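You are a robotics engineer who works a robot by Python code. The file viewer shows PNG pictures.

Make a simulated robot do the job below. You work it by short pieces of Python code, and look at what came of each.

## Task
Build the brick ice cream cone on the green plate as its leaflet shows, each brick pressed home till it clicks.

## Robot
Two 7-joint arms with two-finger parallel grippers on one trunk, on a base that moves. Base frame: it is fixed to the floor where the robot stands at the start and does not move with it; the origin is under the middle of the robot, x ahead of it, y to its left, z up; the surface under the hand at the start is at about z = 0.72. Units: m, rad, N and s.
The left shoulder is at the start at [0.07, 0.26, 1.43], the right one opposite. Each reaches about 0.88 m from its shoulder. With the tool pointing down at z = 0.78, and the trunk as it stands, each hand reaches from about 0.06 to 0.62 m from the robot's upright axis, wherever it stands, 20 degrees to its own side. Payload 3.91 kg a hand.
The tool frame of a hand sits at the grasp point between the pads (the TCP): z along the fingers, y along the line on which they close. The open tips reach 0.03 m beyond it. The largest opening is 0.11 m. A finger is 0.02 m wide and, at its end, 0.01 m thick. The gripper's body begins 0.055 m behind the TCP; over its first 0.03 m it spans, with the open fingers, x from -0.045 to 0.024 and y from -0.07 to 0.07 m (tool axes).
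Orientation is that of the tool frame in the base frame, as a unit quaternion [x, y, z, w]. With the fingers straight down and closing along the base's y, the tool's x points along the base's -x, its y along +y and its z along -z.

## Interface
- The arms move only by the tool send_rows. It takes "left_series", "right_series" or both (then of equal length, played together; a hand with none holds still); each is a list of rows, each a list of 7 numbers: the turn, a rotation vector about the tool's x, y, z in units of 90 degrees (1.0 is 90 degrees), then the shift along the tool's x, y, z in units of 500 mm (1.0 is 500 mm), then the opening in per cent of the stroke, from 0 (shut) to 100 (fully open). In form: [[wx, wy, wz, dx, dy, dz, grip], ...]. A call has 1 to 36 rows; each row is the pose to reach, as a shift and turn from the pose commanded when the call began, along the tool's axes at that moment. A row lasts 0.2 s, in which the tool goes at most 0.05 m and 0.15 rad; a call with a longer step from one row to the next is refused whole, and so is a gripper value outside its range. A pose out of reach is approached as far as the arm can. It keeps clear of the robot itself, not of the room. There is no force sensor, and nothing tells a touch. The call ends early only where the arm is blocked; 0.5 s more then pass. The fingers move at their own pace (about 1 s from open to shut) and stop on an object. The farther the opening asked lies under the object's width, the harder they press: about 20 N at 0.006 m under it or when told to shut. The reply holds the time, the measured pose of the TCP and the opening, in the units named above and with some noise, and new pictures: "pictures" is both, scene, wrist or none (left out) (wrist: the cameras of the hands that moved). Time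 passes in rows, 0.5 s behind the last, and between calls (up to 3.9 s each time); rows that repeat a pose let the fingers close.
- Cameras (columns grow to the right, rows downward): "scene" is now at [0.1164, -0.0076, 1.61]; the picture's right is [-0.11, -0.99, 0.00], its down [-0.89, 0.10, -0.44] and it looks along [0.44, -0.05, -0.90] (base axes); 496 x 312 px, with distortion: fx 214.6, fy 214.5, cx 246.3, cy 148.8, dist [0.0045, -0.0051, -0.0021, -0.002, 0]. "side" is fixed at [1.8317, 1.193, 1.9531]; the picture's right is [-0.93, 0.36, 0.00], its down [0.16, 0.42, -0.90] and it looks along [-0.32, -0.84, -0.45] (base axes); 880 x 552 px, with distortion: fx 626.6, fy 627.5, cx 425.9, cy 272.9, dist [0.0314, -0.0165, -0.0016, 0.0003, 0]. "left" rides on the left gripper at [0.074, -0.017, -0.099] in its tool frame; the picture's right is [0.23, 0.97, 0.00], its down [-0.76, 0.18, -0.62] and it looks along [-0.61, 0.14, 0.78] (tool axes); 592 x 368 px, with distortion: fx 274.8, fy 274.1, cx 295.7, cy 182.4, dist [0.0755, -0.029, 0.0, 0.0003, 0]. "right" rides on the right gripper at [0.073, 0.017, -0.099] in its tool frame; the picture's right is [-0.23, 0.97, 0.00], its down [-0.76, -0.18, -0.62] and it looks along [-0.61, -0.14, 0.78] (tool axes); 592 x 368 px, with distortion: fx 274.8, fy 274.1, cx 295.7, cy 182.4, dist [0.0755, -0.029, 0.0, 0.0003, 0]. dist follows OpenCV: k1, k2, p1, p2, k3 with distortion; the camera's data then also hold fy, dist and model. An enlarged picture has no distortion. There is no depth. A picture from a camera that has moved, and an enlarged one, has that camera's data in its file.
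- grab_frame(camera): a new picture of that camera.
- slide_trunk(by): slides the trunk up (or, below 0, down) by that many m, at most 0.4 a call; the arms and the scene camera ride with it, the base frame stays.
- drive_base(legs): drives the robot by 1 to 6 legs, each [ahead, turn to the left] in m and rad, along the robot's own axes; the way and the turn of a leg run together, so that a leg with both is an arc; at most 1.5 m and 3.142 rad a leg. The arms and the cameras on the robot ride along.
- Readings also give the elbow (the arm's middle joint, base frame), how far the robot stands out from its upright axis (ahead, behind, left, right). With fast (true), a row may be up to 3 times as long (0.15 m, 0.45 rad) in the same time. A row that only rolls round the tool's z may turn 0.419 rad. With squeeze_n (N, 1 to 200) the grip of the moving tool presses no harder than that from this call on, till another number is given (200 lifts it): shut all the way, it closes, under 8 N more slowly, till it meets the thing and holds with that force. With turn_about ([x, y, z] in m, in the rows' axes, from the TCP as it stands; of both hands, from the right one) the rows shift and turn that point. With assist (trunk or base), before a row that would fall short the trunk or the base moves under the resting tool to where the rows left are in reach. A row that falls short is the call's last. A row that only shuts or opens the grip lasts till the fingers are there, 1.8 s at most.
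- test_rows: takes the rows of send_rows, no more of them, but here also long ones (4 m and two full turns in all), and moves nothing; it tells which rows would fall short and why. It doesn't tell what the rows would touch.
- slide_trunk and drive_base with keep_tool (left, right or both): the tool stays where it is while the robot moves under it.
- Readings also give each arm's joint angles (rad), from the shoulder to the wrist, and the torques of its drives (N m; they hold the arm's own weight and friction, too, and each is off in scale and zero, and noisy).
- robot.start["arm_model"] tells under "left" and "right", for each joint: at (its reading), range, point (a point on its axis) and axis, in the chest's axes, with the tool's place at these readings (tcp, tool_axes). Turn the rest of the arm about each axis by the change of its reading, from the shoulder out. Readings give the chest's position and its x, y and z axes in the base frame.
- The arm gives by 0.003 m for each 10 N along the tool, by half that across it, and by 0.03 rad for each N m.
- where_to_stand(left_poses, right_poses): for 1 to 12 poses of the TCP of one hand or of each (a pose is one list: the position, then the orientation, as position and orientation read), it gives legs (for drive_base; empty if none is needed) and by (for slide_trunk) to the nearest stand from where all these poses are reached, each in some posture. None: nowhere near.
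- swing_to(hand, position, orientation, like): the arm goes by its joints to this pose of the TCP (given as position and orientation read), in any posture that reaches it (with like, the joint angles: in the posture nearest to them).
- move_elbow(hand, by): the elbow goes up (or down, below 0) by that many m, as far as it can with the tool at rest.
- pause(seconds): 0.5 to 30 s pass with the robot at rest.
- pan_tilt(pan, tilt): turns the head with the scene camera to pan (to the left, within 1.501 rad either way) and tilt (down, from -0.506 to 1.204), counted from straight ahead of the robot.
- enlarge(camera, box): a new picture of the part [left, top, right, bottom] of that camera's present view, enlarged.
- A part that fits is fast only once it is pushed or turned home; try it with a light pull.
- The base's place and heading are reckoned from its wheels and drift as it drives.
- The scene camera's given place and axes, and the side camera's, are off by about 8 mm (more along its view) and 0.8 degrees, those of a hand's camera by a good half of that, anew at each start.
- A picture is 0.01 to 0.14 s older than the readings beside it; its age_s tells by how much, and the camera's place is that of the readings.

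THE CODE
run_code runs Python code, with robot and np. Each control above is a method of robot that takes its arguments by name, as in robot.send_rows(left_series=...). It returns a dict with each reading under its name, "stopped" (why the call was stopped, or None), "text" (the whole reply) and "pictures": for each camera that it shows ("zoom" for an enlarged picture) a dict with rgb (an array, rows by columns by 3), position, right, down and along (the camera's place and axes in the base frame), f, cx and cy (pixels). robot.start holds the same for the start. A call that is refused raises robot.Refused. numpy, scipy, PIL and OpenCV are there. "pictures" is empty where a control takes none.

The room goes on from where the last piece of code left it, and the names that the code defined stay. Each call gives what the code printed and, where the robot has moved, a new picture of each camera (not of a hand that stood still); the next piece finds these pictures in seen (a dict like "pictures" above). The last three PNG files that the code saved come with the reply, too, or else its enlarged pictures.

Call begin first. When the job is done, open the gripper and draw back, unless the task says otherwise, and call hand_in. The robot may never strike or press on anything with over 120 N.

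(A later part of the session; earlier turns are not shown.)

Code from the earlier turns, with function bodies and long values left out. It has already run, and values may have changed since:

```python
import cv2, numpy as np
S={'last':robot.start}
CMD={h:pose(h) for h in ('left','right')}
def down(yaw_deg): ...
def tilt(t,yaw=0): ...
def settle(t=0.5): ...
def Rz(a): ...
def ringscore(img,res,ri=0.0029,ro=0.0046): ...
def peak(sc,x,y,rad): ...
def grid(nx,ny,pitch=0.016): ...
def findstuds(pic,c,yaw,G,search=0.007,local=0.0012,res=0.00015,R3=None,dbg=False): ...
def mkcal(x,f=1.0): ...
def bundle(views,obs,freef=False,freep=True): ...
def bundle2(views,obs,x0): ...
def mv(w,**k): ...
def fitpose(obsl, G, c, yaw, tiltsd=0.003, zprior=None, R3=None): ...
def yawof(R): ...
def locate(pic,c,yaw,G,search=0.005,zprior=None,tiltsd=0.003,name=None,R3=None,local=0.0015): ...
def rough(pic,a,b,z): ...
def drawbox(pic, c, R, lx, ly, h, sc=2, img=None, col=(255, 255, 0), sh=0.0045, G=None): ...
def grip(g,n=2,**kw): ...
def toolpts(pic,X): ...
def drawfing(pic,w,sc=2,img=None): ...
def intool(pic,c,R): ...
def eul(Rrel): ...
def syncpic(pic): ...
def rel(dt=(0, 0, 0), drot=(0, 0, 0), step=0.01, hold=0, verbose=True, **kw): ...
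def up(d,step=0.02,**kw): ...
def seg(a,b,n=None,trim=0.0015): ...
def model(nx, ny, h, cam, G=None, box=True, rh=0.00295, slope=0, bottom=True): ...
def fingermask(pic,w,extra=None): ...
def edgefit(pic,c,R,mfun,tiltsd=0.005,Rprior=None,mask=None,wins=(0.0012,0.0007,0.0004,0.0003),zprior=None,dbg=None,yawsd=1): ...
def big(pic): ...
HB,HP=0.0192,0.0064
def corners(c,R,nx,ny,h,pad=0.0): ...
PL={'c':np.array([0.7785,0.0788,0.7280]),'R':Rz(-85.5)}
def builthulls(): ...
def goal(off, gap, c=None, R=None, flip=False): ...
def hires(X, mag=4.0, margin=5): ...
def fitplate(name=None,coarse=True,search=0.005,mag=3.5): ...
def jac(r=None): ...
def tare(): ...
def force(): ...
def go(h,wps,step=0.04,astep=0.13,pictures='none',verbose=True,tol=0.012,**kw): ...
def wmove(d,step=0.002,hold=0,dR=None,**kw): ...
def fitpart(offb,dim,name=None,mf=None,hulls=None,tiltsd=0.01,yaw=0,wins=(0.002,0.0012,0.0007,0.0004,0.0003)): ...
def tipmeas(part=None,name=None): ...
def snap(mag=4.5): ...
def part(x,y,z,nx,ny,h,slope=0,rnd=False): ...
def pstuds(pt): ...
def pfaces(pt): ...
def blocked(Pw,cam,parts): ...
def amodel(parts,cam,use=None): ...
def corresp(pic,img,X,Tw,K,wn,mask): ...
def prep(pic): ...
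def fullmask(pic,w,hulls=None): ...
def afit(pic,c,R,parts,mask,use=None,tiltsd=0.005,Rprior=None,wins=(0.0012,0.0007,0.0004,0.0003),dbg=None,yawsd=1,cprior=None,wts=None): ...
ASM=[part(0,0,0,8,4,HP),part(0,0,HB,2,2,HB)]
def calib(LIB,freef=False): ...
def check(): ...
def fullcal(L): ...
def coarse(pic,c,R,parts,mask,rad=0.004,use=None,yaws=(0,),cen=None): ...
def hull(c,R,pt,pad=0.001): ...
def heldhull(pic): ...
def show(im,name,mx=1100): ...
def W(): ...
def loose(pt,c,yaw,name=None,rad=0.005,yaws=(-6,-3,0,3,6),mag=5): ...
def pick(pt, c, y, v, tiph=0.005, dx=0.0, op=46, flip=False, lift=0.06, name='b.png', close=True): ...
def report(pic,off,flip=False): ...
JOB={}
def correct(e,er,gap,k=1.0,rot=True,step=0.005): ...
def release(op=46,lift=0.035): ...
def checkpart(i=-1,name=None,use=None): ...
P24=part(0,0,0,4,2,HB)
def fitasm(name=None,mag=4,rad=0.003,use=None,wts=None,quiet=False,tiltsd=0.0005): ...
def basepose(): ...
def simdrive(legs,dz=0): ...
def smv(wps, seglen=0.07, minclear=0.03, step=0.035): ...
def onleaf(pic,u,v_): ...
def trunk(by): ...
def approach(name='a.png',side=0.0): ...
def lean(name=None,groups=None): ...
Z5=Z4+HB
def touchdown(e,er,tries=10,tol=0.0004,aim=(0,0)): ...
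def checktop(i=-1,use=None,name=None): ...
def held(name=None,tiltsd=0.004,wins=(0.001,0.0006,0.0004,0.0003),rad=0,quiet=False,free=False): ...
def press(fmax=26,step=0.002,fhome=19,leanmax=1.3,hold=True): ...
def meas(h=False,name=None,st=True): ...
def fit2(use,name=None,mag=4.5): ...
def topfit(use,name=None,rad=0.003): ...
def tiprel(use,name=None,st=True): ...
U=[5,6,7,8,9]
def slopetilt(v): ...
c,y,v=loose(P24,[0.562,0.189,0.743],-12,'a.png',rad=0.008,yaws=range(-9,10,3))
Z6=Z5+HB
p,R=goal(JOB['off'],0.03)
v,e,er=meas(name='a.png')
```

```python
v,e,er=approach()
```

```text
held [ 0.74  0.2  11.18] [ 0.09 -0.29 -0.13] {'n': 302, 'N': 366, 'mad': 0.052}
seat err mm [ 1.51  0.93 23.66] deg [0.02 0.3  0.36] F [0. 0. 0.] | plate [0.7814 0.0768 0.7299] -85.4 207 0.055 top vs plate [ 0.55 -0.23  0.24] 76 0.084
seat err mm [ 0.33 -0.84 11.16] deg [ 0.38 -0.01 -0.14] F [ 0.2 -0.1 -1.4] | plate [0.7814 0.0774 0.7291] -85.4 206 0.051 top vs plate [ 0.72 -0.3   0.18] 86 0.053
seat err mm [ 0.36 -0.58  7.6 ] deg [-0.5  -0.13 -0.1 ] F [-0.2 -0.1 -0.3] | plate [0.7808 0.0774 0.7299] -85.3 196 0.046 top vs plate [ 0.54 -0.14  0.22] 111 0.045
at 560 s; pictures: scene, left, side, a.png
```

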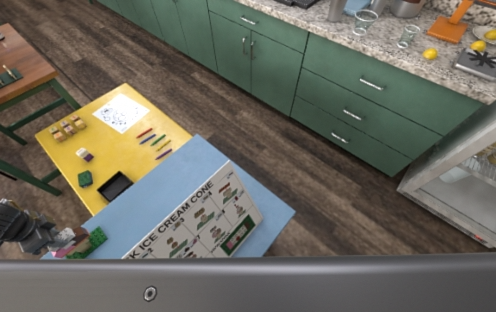

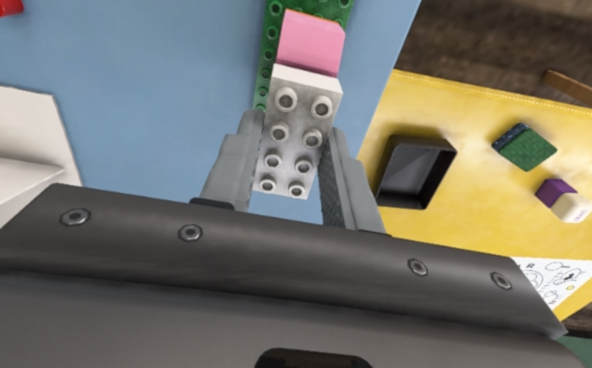

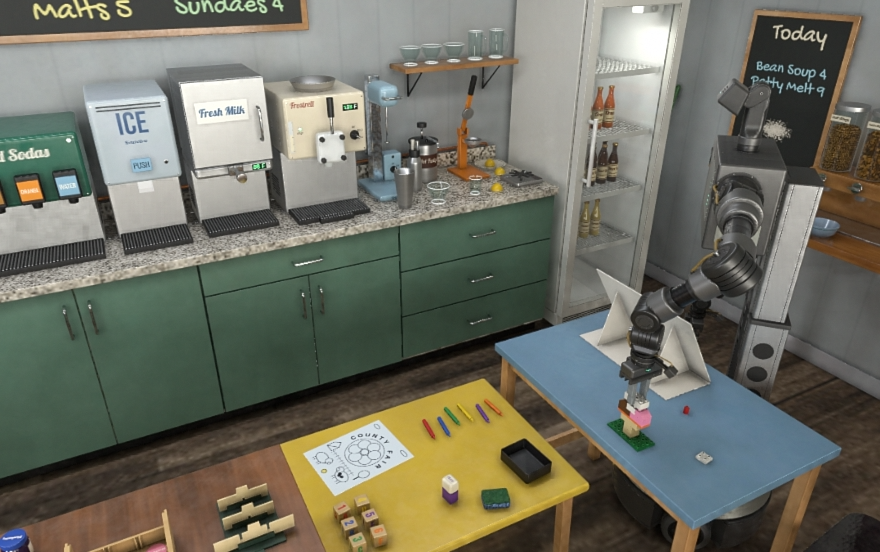

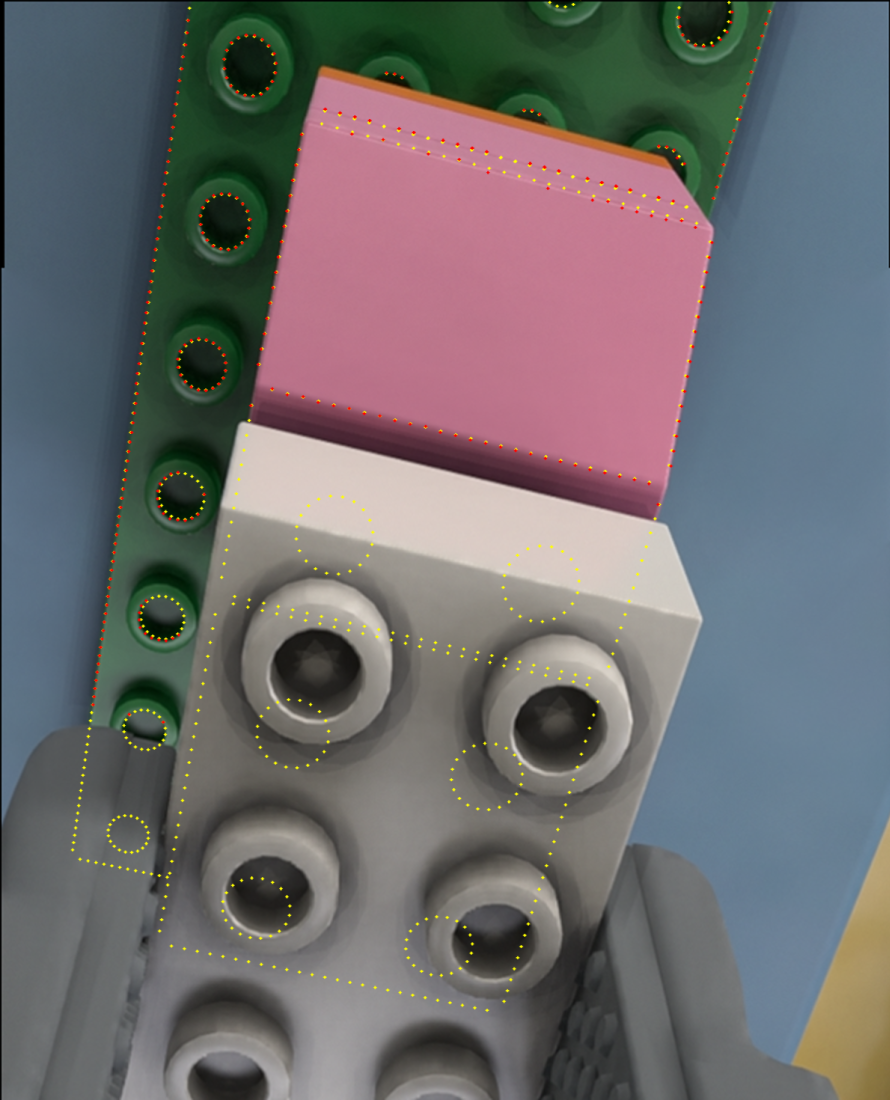

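```python
correct(e,er,0.0062); v,e,er=meas(); tare()
ok,e,er=touchdown(e,er); print(ok)
```

```text
seat err mm [-0.37  0.4   6.34] deg [ 0.23 -0.07 -0.1 ] F [ 0.2  0.2 -0.2] | plate [0.7796 0.0773 0.7306] -85.3 211 0.054 top vs plate [ 0.53 -0.13  0.2 ] 145 0.016
seat err mm [0.24 0.99 4.48] deg [ 0.17 -0.24 -0.1 ] F [ 0.   0.  -3.5] | plate [0.7801 0.0779 0.7291] -85.4 204 0.055 top vs plate [ 0.43 -0.16  0.22] 139 0.023
seat err mm [-0.13  1.11  6.69] deg [ 0.24 -0.12 -0.1 ] F [ 0.3 -0.3 -0.1] | plate [0.7809 0.0755 0.7294] -85.4 200 0.053 top vs plate [ 0.68 -0.17  0.22] 138 0.047
seat err mm [-0.11 -0.    3.99] deg [ 0.27 -0.22 -0.03] F [ 0.3 -1.2 -1.1] | plate [0.7802 0.0768 0.7291] -85.4 199 0.057 top vs plate [ 0.75 -0.11  0.3 ] 143 0.045
seat err mm [-0.11  0.    3.93] deg [ 0.31 -0.26  0.01] F [-0.8 -1.2 -2.7] | plate [0.78   0.0768 0.729 ] -85.4 206 0.05 top vs plate [ 0.67 -0.13  0.24] 128 0.042
True
at 566 s; pictures: scene, left, side, 2489_zoom.png, 2490_zoom.png, 2491_zoom.png
```

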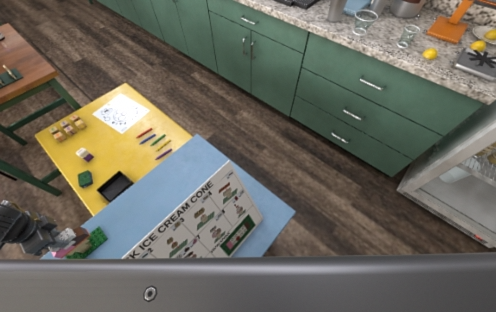

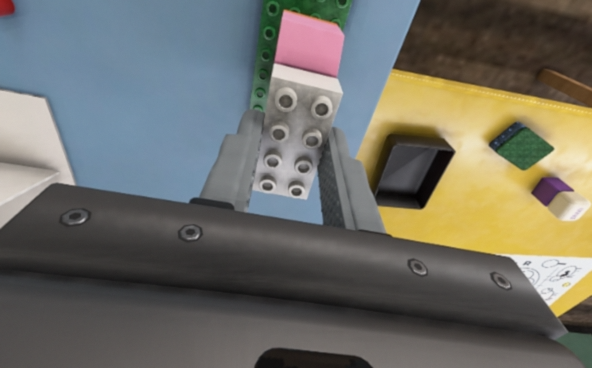

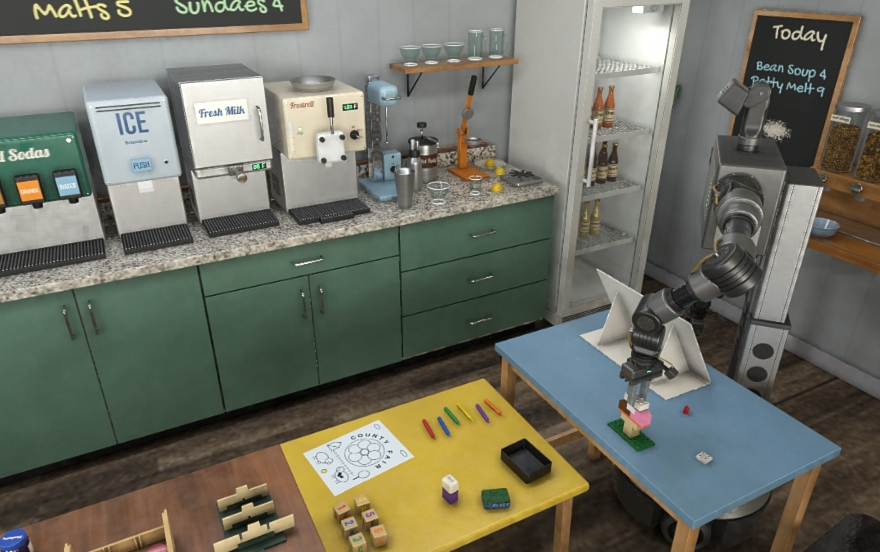

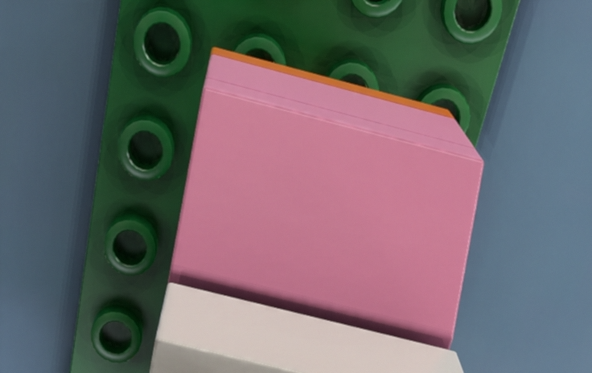

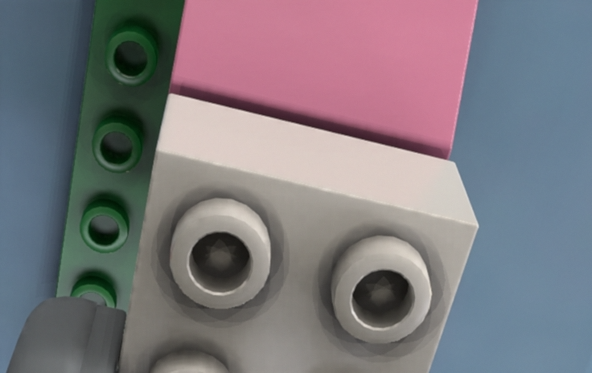

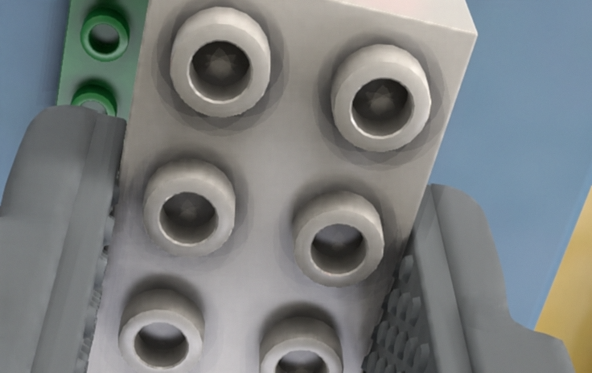

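```python
e,er=press(fmax=27,fhome=24); held('b.png'); v,e,er=meas(name='a.png')
```

```text
seat err mm [-0.05  0.03  3.61] deg [ 0.32 -0.14  0.04] F [ 0.2 -0.7 -9.1] | plate [0.78   0.0769 0.7291] -85.4 206 0.049 top vs plate [ 0.65 -0.14  0.23] 117 0.033
seat err mm [-0.14 -0.02  3.39] deg [ 0.53 -0.25  0.03] F [ -0.1  -1.4 -13. ] | plate [0.7802 0.0775 0.7294] -85.6 208 0.061 top vs plate [ 0.55 -0.25  0.24] 127 0.04
seat err mm [-0.11 -0.01  3.16] deg [ 0.51 -0.17  0.02] F [  1.1  -1.1 -14.7] | plate [0.7802 0.0775 0.7295] -85.6 206 0.055 top vs plate [ 0.61 -0.24  0.23] 126 0.035
seat err mm [0.88 0.08 0.54] deg [0.48 0.01 0.06] F [  1.8  -0.7 -15.5] | plate [0.7801 0.0778 0.73  ] -85.5 208 0.055 top vs plate [-0.19 -0.18  0.11] 60 0.028
seat err mm [0.88 0.08 0.44] deg [0.47 0.06 0.06] F [  2.1  -0.6 -20.2] | plate [0.7801 0.0778 0.7299] -85.5 203 0.052 top vs plate [-0.2  -0.22  0.11] 55 0.029
seat err mm [0.88 0.08 0.33] deg [0.44 0.09 0.07] F [  2.   -0.  -24.6] | plate [0.7801 0.0777 0.73  ] -85.5 204 0.057 top vs plate [-0.18 -0.27  0.1 ] 59 0.03
held [ 0.71  0.22 11.18] [ 0.15 -0.31 -0.14] {'n': 302, 'N': 366, 'mad': 0.044}
seat err mm [0.91 0.07 0.33] deg [0.37 0.07 0.07] F [  1.8  -0.2 -24.7] | plate [0.7801 0.0778 0.73  ] -85.5 207 0.056 top vs plate [-0.18 -0.26  0.11] 60 0.027
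at 572 s; pictures: scene, left, side, b.png, a.png
```

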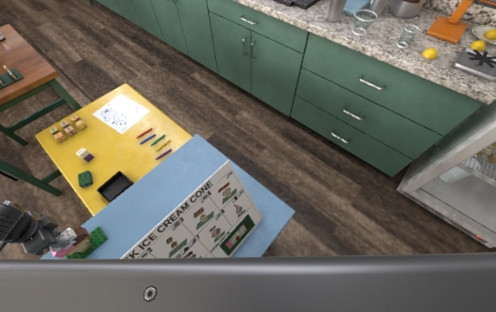

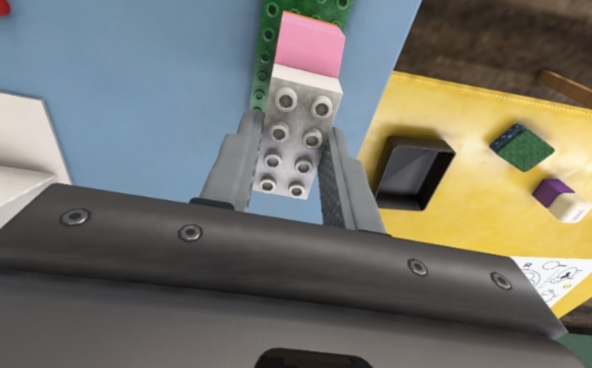

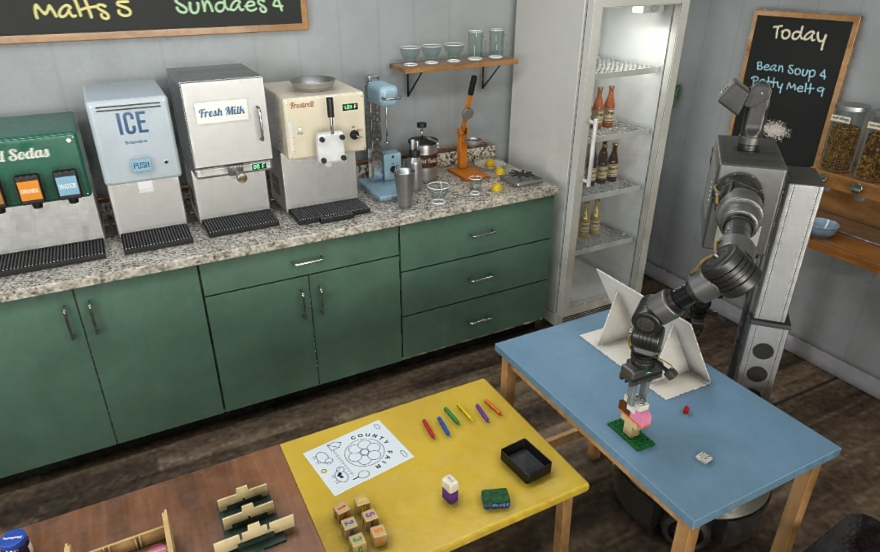

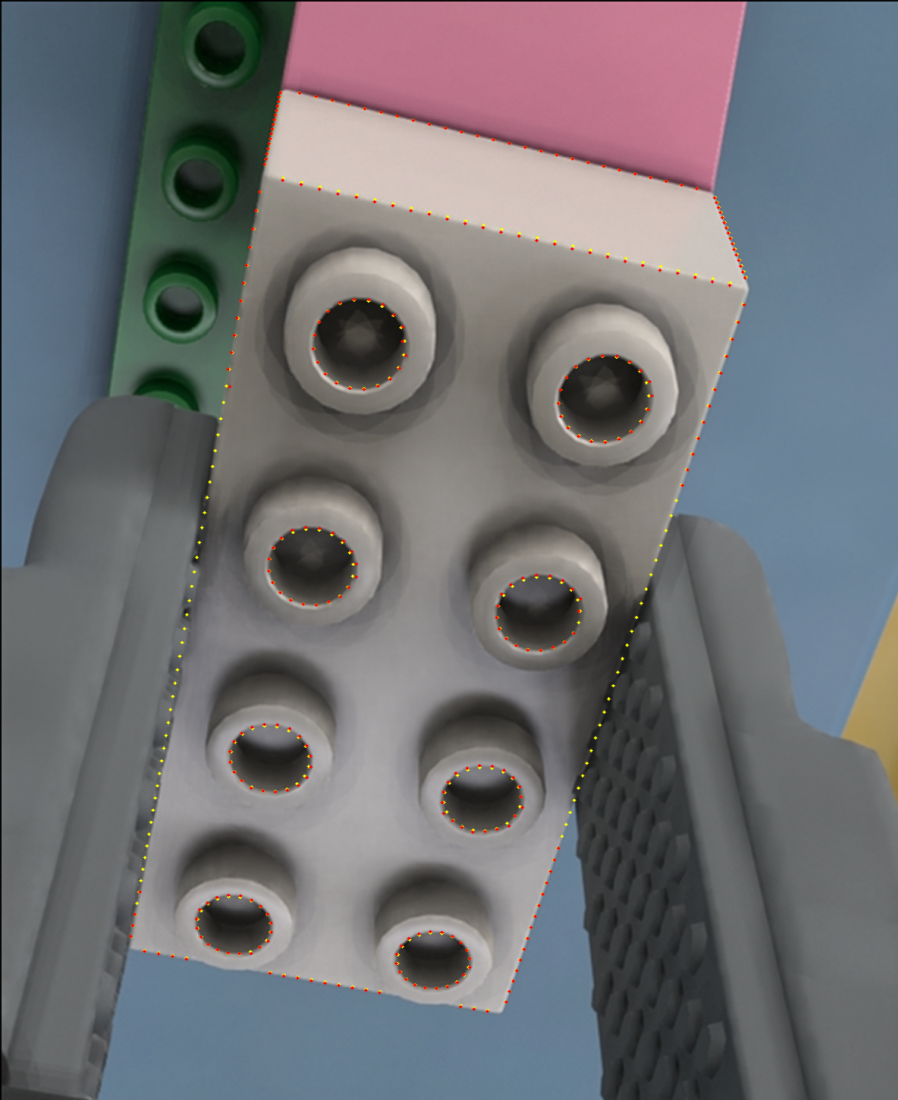

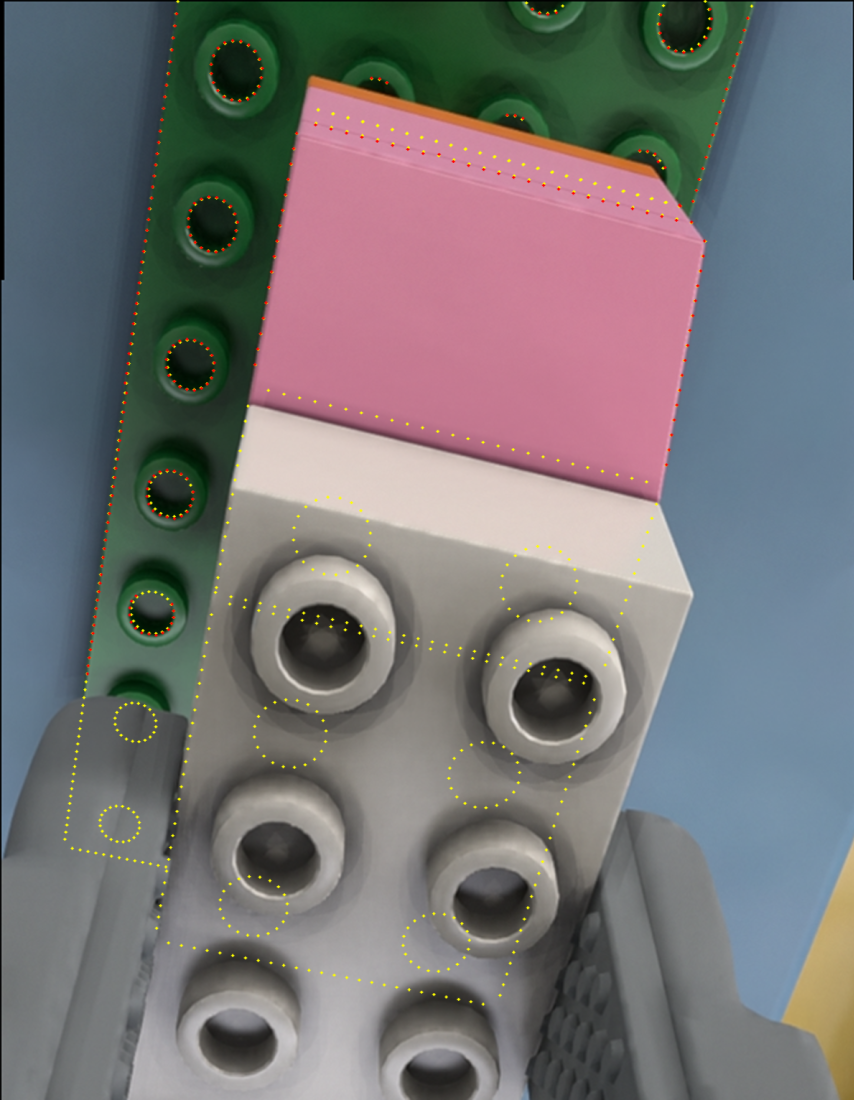

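```python
wmove([0,0,-0.0013]); v,e,er=meas(True)
release()
settle(); print(CMD['left'][0], len(ASM))
v=topfit([10,8],name='a.png'); print(PL['c'],S['fit'])
```

```text
held [ 0.71  0.24 11.17] [ 0.19 -0.3  -0.14] {'n': 301, 'N': 366, 'mad': 0.043}
seat err mm [0.96 0.09 0.28] deg [0.36 0.08 0.07] F [  2.1  -0.1 -28.1] | plate [0.7801 0.0777 0.7299] -85.5 204 0.059 top vs plate [-0.21 -0.27  0.1 ] 57 0.033
grip 46 width 0.0506 None
left at [0.781  0.0775 0.8976] err mm [-0.2  1.9  0.6] rot err deg [-0.26 -0.27 -0.45] w 0.0506 t 577.2
  q [0.382, 1.599, -1.162, 1.929, -0.819, -0.237, 1.056] elbow [0.702, 0.2274, 1.3245] clear palm 0.158 base [0.2091, -0.1899, -0.736] chest z 1.3374
[0.78121924 0.07557764 0.89701402] 11
[0.77989278 0.07718622 0.7300261 ] {'n': 434, 'N': 434, 'mad': 0.047}
at 578 s; pictures: scene, left, side, a.png
```

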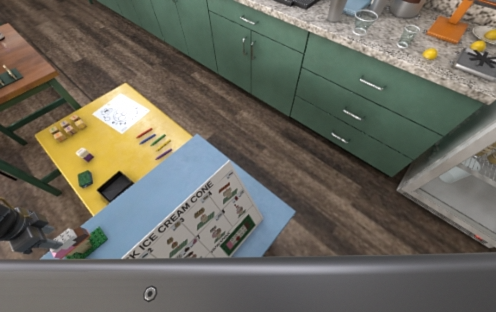

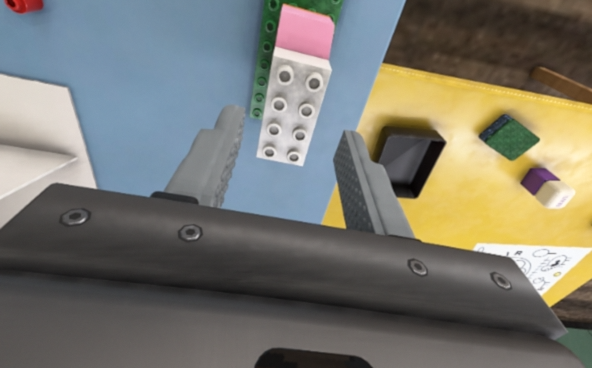

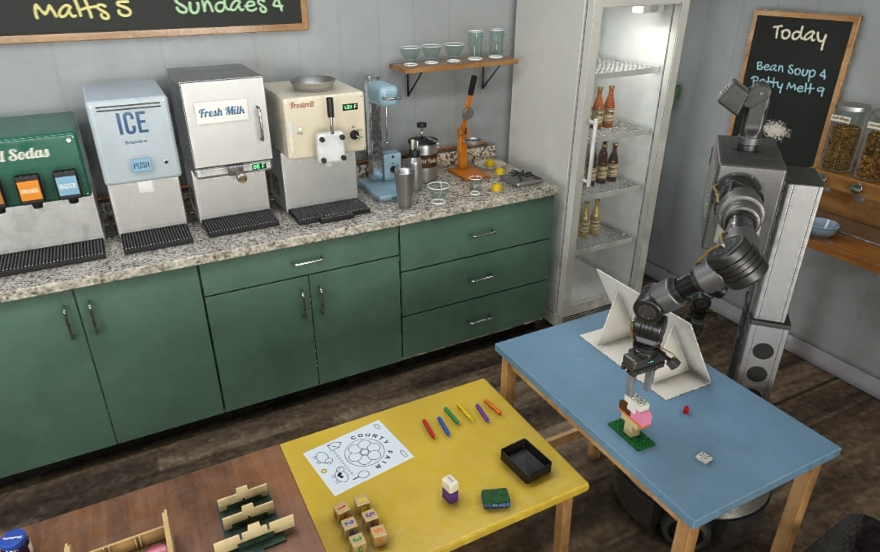

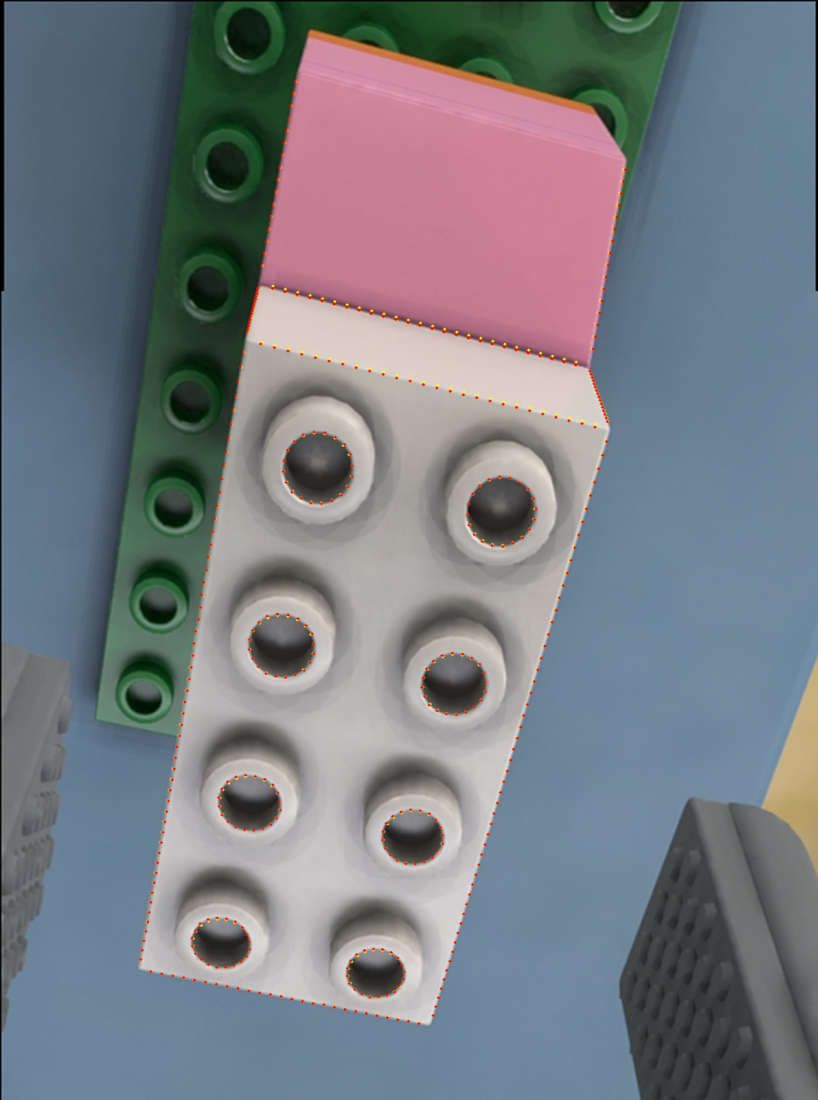

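```python
smv([((0.775,0.085,0.93),down(-85)),((0.69,0.10,0.93),down(-40)),((0.69,0.08,0.885),tilt(24,4))])
v=lean('a.png',groups=[[3],[4],[5,6],[7,8,9],[10]])
```

```text
at [0.7751, 0.0853, 0.9277]
  q [0.387, 1.682, -1.152, 1.995, -0.82, -0.188, 1.082] elbow [0.6935, 0.24, 1.3537] clear palm 0.156 base [0.2091, -0.1899, -0.736] chest z 1.3374
at [0.6888, 0.1021, 0.9291]
  q [0.37, 1.772, -1.403, 2.22, -0.572, -0.367, 1.871] elbow [0.6802, 0.246, 1.3849] clear palm 0.095 base [0.2091, -0.1899, -0.736] chest z 1.3399
at [0.6903, 0.0824, 0.8857]
  q [0.243, 1.573, -1.731, 2.271, 0.382, -0.967, 2.073] elbow [0.6887, 0.2429, 1.3071] clear cam 0.06 base [0.2091, -0.1899, -0.736] chest z 1.3398
plate [0.7791 0.077  0.7308] -85.72 [0.1  0.26] {'n': 695, 'N': 695, 'mad': 0.043}
[3] off mm [ 0.17 -0.02 -0.26] deg [-0.54  0.14 -0.01] {'n': 137, 'N': 138, 'mad': 0.047}
[4] off mm [ 0.49 -0.1  -0.53] deg [-2.4   0.19 -0.  ] {'n': 144, 'N': 160, 'mad': 0.049}
[5, 6] off mm [ 0.1   0.25 -0.51] deg [-0.26 -0.22 -0.42] {'n': 163, 'N': 208, 'mad': 0.045}
[7, 8, 9] off mm [ 0.33 -0.58 -0.  ] deg [0.45 0.31 0.37] {'n': 180, 'N': 267, 'mad': 0.047}
[10] off mm [ 0.55 -0.53 -0.1 ] deg [0.91 0.43 0.14] {'n': 276, 'N': 367, 'mad': 0.046}
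at 584 s; pictures: scene, left, side, a.png
```

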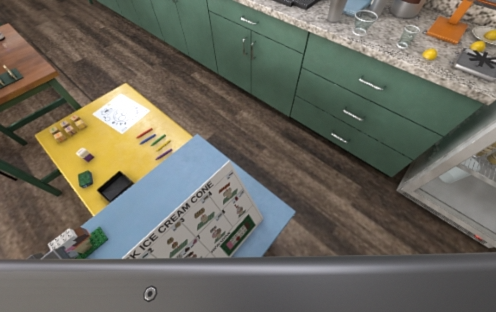

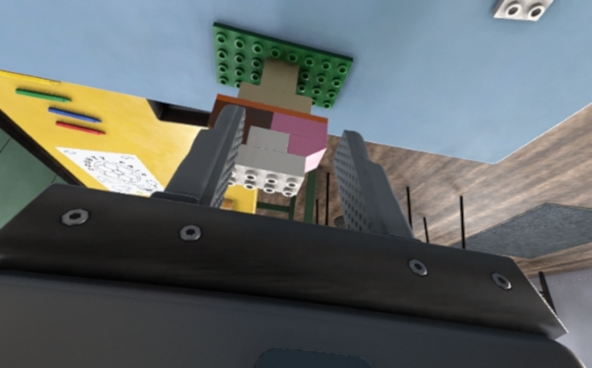

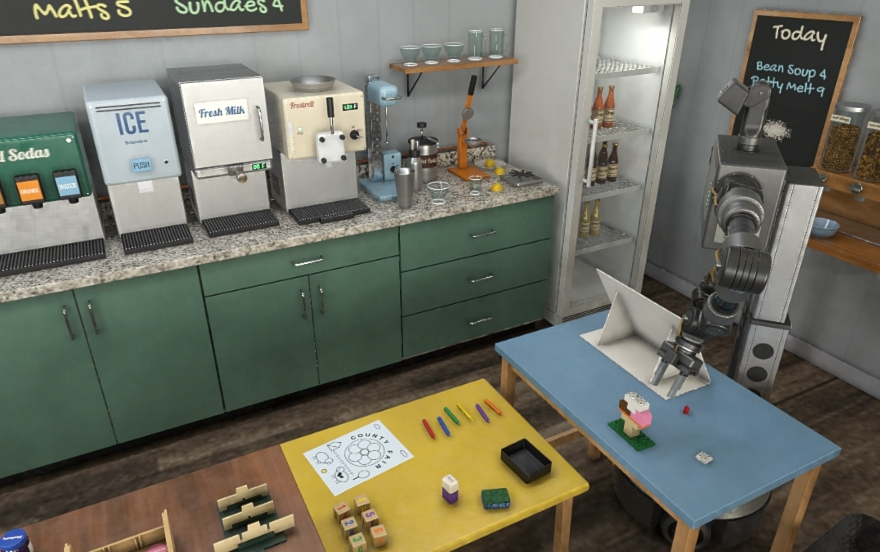

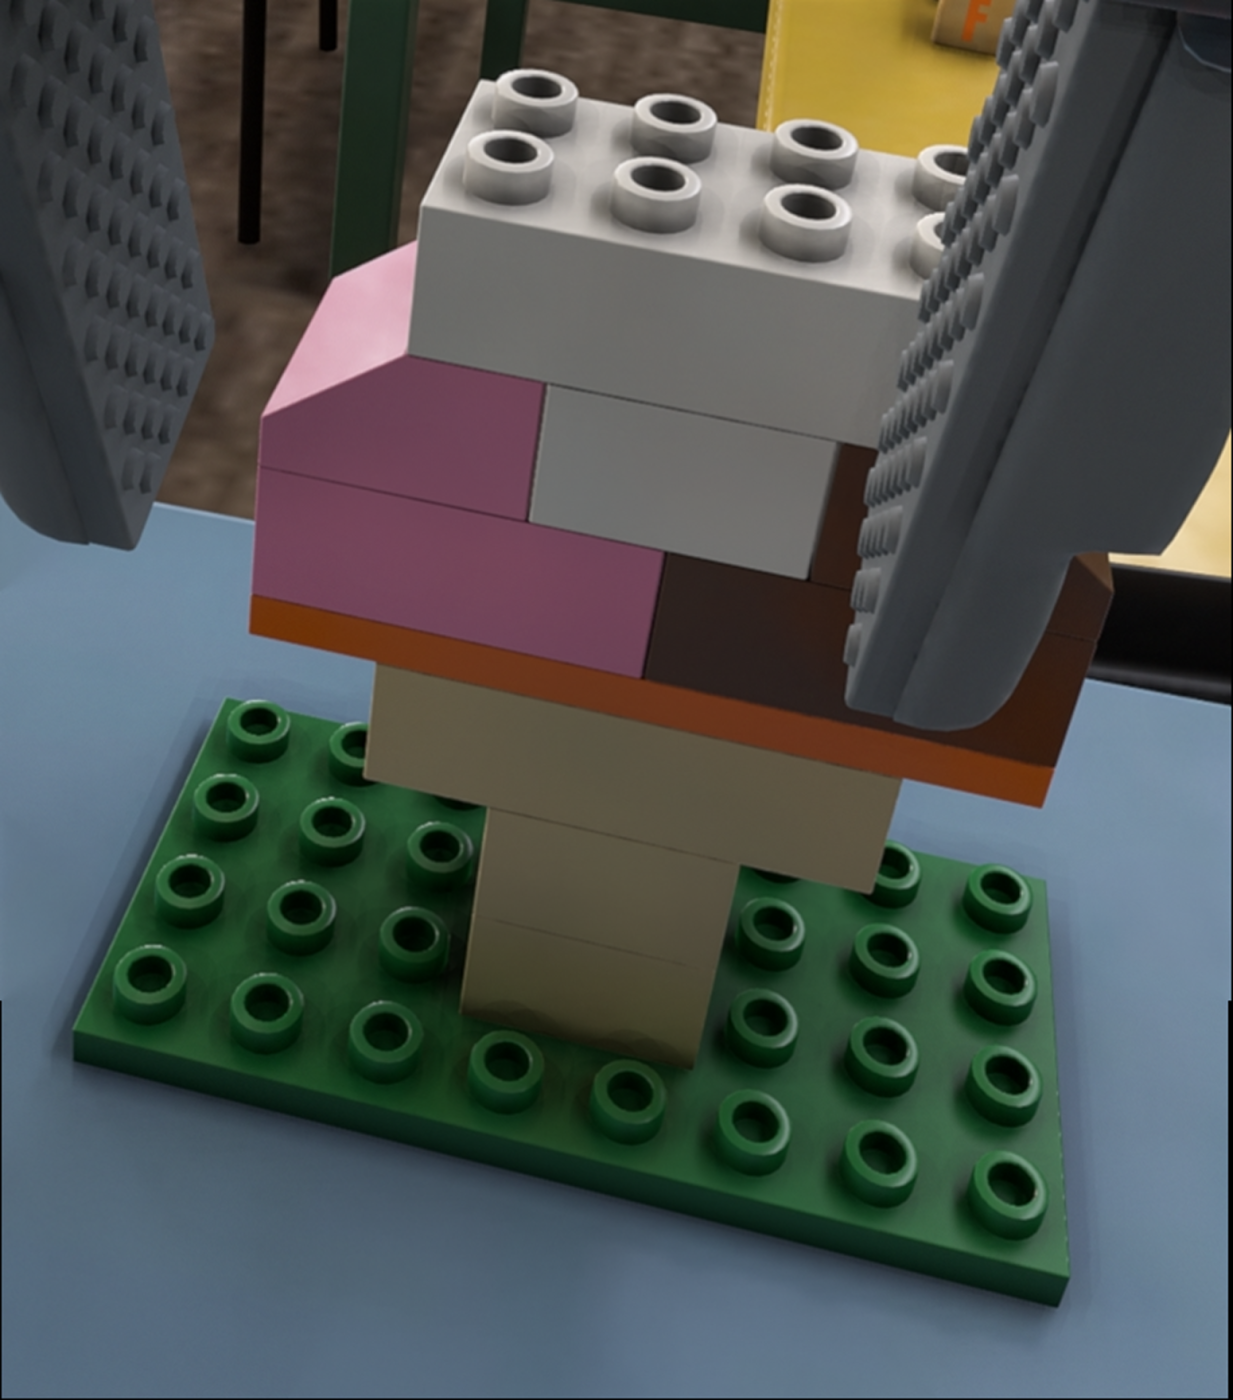

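```python
P22p=part(0,0,0,2,2,HP)
smv([((0.675,0.14,0.89),down(-10)),((0.653,0.228,0.82),down(-29))])
settle()
c,y,v=loose(P22p,np.array([0.653,0.228,0.730]),-29,'a.png',rad=0.008)
```

```text
at [0.675, 0.1432, 0.892]
  q [0.297, 1.744, -1.569, 2.112, -0.314, -0.353, 2.232] elbow [0.6823, 0.2463, 1.3711] clear palm 0.128 base [0.2091, -0.1899, -0.736] chest z 1.3398
at [0.654, 0.2297, 0.819]
  q [0.14, 1.599, -1.782, 1.801, 0.073, -0.202, 1.77] elbow [0.6878, 0.2395, 1.317] clear palm 0.19 base [0.2091, -0.1899, -0.736] chest z 1.3404
loose [0.65   0.2248 0.7289] -33.71 in tool [ 1.3 -6.  89.2] {'n': 62, 'N': 184, 'mad': 0.033}
at 588 s; pictures: scene, left, side, a.png
```

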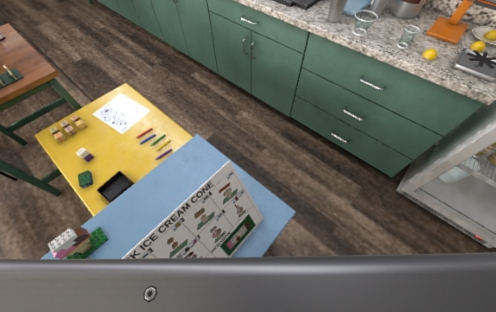

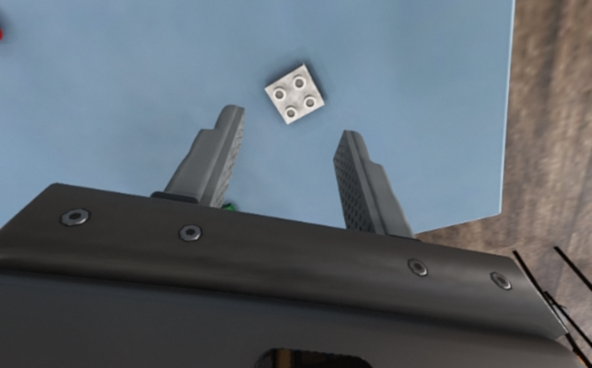

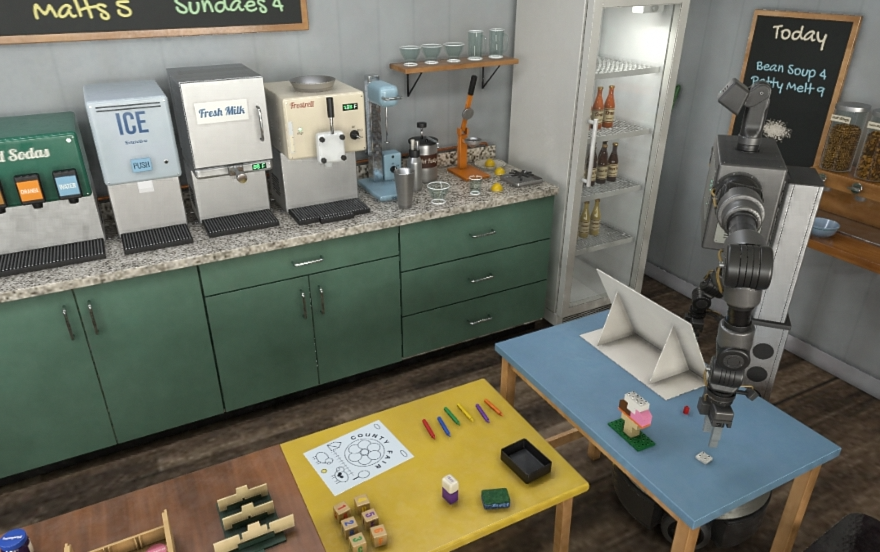

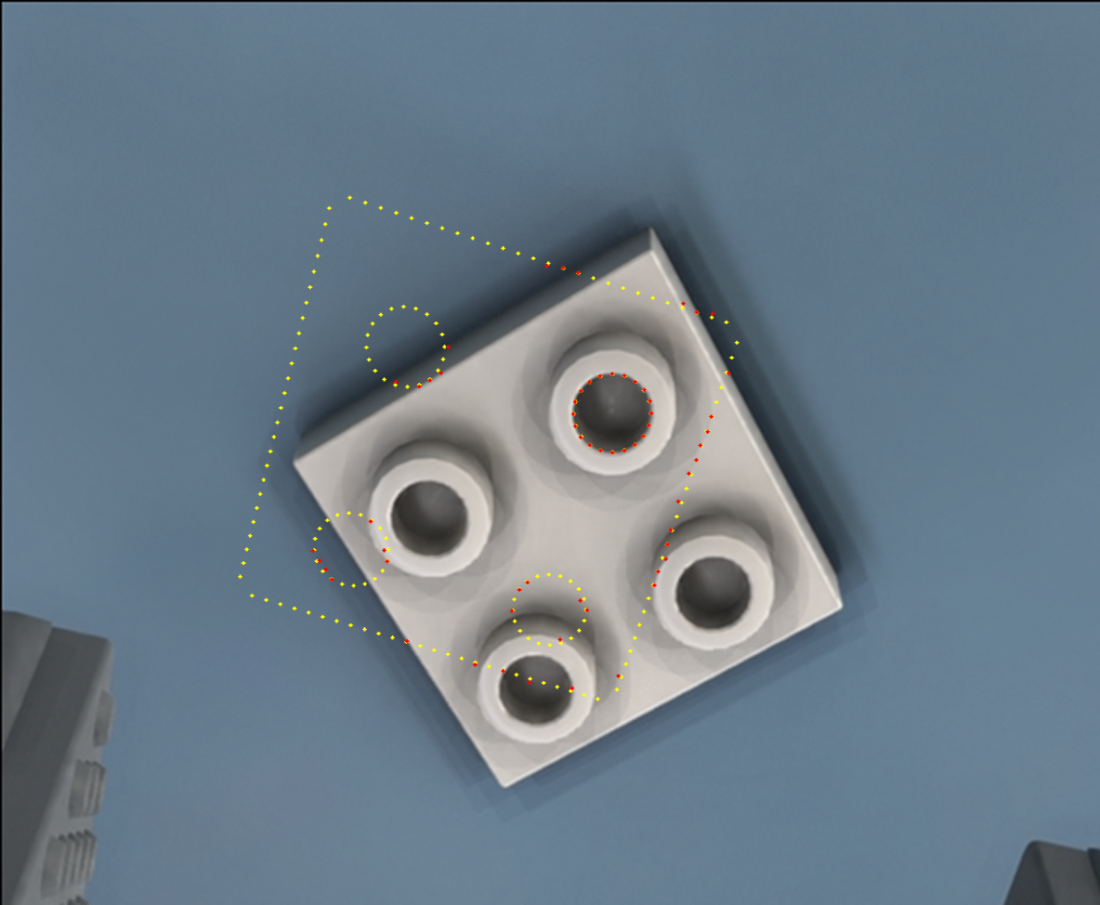

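```python
c,y,v=loose(P22p,np.array([0.656,0.228,0.730]),-75,'a.png',rad=0.008,yaws=tuple(range(-15,16,3)))
```

```text
loose [0.6569 0.2302 0.7306] -76.23 in tool [-2.1  2.  87.5] {'n': 158, 'N': 158, 'mad': 0.027}
at 588 s; pictures: a.png
```

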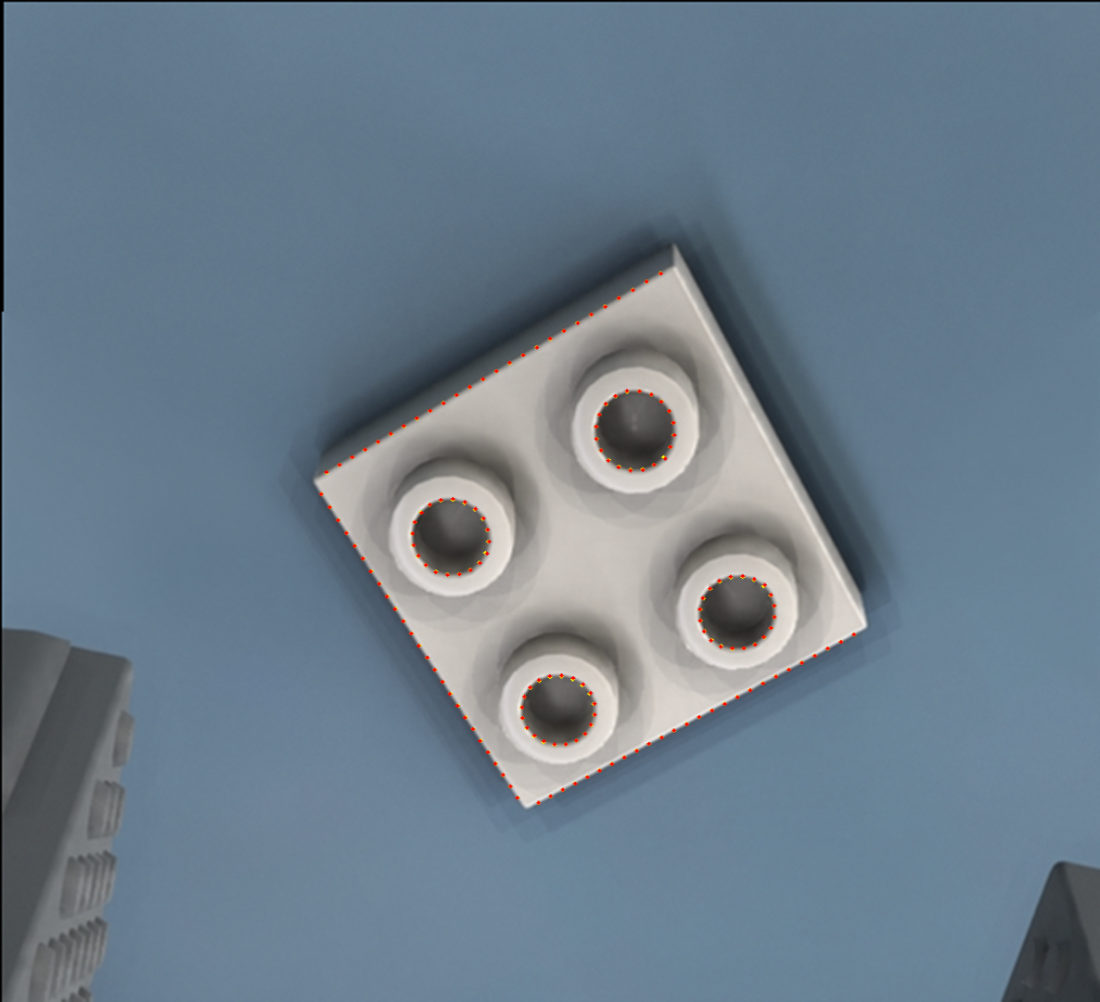

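```python
smv([((c[0],c[1],0.795),down(y))]); settle()
c,y,v=loose(P22p,c,y,rad=0.004)
pick(P22p,c,y,v,tiph=0.0012)
```

```text
at [0.6586, 0.2325, 0.7958]
  q [0.117, 1.534, -1.761, 1.714, 0.073, -0.175, 0.956] elbow [0.6868, 0.238, 1.2926] clear wrist 0.204 base [0.2091, -0.1899, -0.736] chest z 1.3403
loose [0.6554 0.2301 0.7303] -76.14 in tool [-0.7 -1.6 62.7] {'n': 184, 'N': 184, 'mad': 0.028}
grip 46 width 0.0506 None
left at [0.6565 0.2304 0.7699] err mm [1.1 0.3 1.6] rot err deg [ 0.29 -0.37 -0.06] w 0.0506 t 592.0
  q [0.105, 1.466, -1.761, 1.648, 0.087, -0.187, 0.977] elbow [0.6858, 0.2365, 1.2675] clear wrist 0.202 base [0.2091, -0.1899, -0.736] chest z 1.3403
loose [0.6558 0.2302 0.7313] -76.24 in tool [-0.2  0.7 38.2] {'n': 210, 'N': 210, 'mad': 0.021}
left at [0.657  0.2311 0.7552] err mm [1.2 0.9 1.6] rot err deg [-0.16 -0.02  0.05] w 0.0506 t 593.3
  q [0.099, 1.424, -1.756, 1.588, 0.086, -0.161, 0.986] elbow [0.6838, 0.2315, 1.2512] clear wrist 0.206 base [0.2091, -0.1899, -0.736] chest z 1.3403
loose [0.6563 0.2296 0.7294] -76.17 in tool [ 0.2 -0.4 21.9] {'n': 210, 'N': 210, 'mad': 0.026}
  q [0.098, 1.419, -1.756, 1.585, 0.087, -0.162, 0.986] elbow [0.6851, 0.2328, 1.2542] clear wrist 0.205 base [0.2091, -0.1899, -0.736] chest z 1.3403
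loose [0.6567 0.2293 0.7306] -76.22 in tool [ 0.7  0.4 20.5] {'n': 208, 'N': 208, 'mad': 0.031}
  pick err [ 0.2  0.7 -0.2] F [-0.   0.2 -2.7]
grip 30.09090909090909 width 0.0328 None
grip 0 width 0.0309 None
left at [0.6558 0.2289 0.7609] err mm [-0.7  0.3 -0.2] rot err deg [0.06 0.   0.04] w 0.0309 t 597.1
  q [0.099, 1.443, -1.754, 1.616, 0.086, -0.169, 0.981] elbow [0.6834, 0.2379, 1.2607] clear wrist 0.203 base [0.2091, -0.1899, -0.736] chest z 1.3403
left at [0.6586 0.2313 0.8118] err mm [2.1 2.7 0.7] rot err deg [0.06 0.   0.04] w 0.0309 t 598.2
  q [0.103, 1.58, -1.735, 1.768, 0.065, -0.185, 0.96] elbow [0.6881, 0.2422, 1.3112] clear wrist 0.202 base [0.2091, -0.1899, -0.736] chest z 1.3403
held [ 0.39  0.21 20.57] [-0.01 -0.05 -0.1 ] {'n': 162, 'N': 208, 'mad': 0.036}
width 0.0309
at 599 s; pictures: scene, left, side, b.png
```

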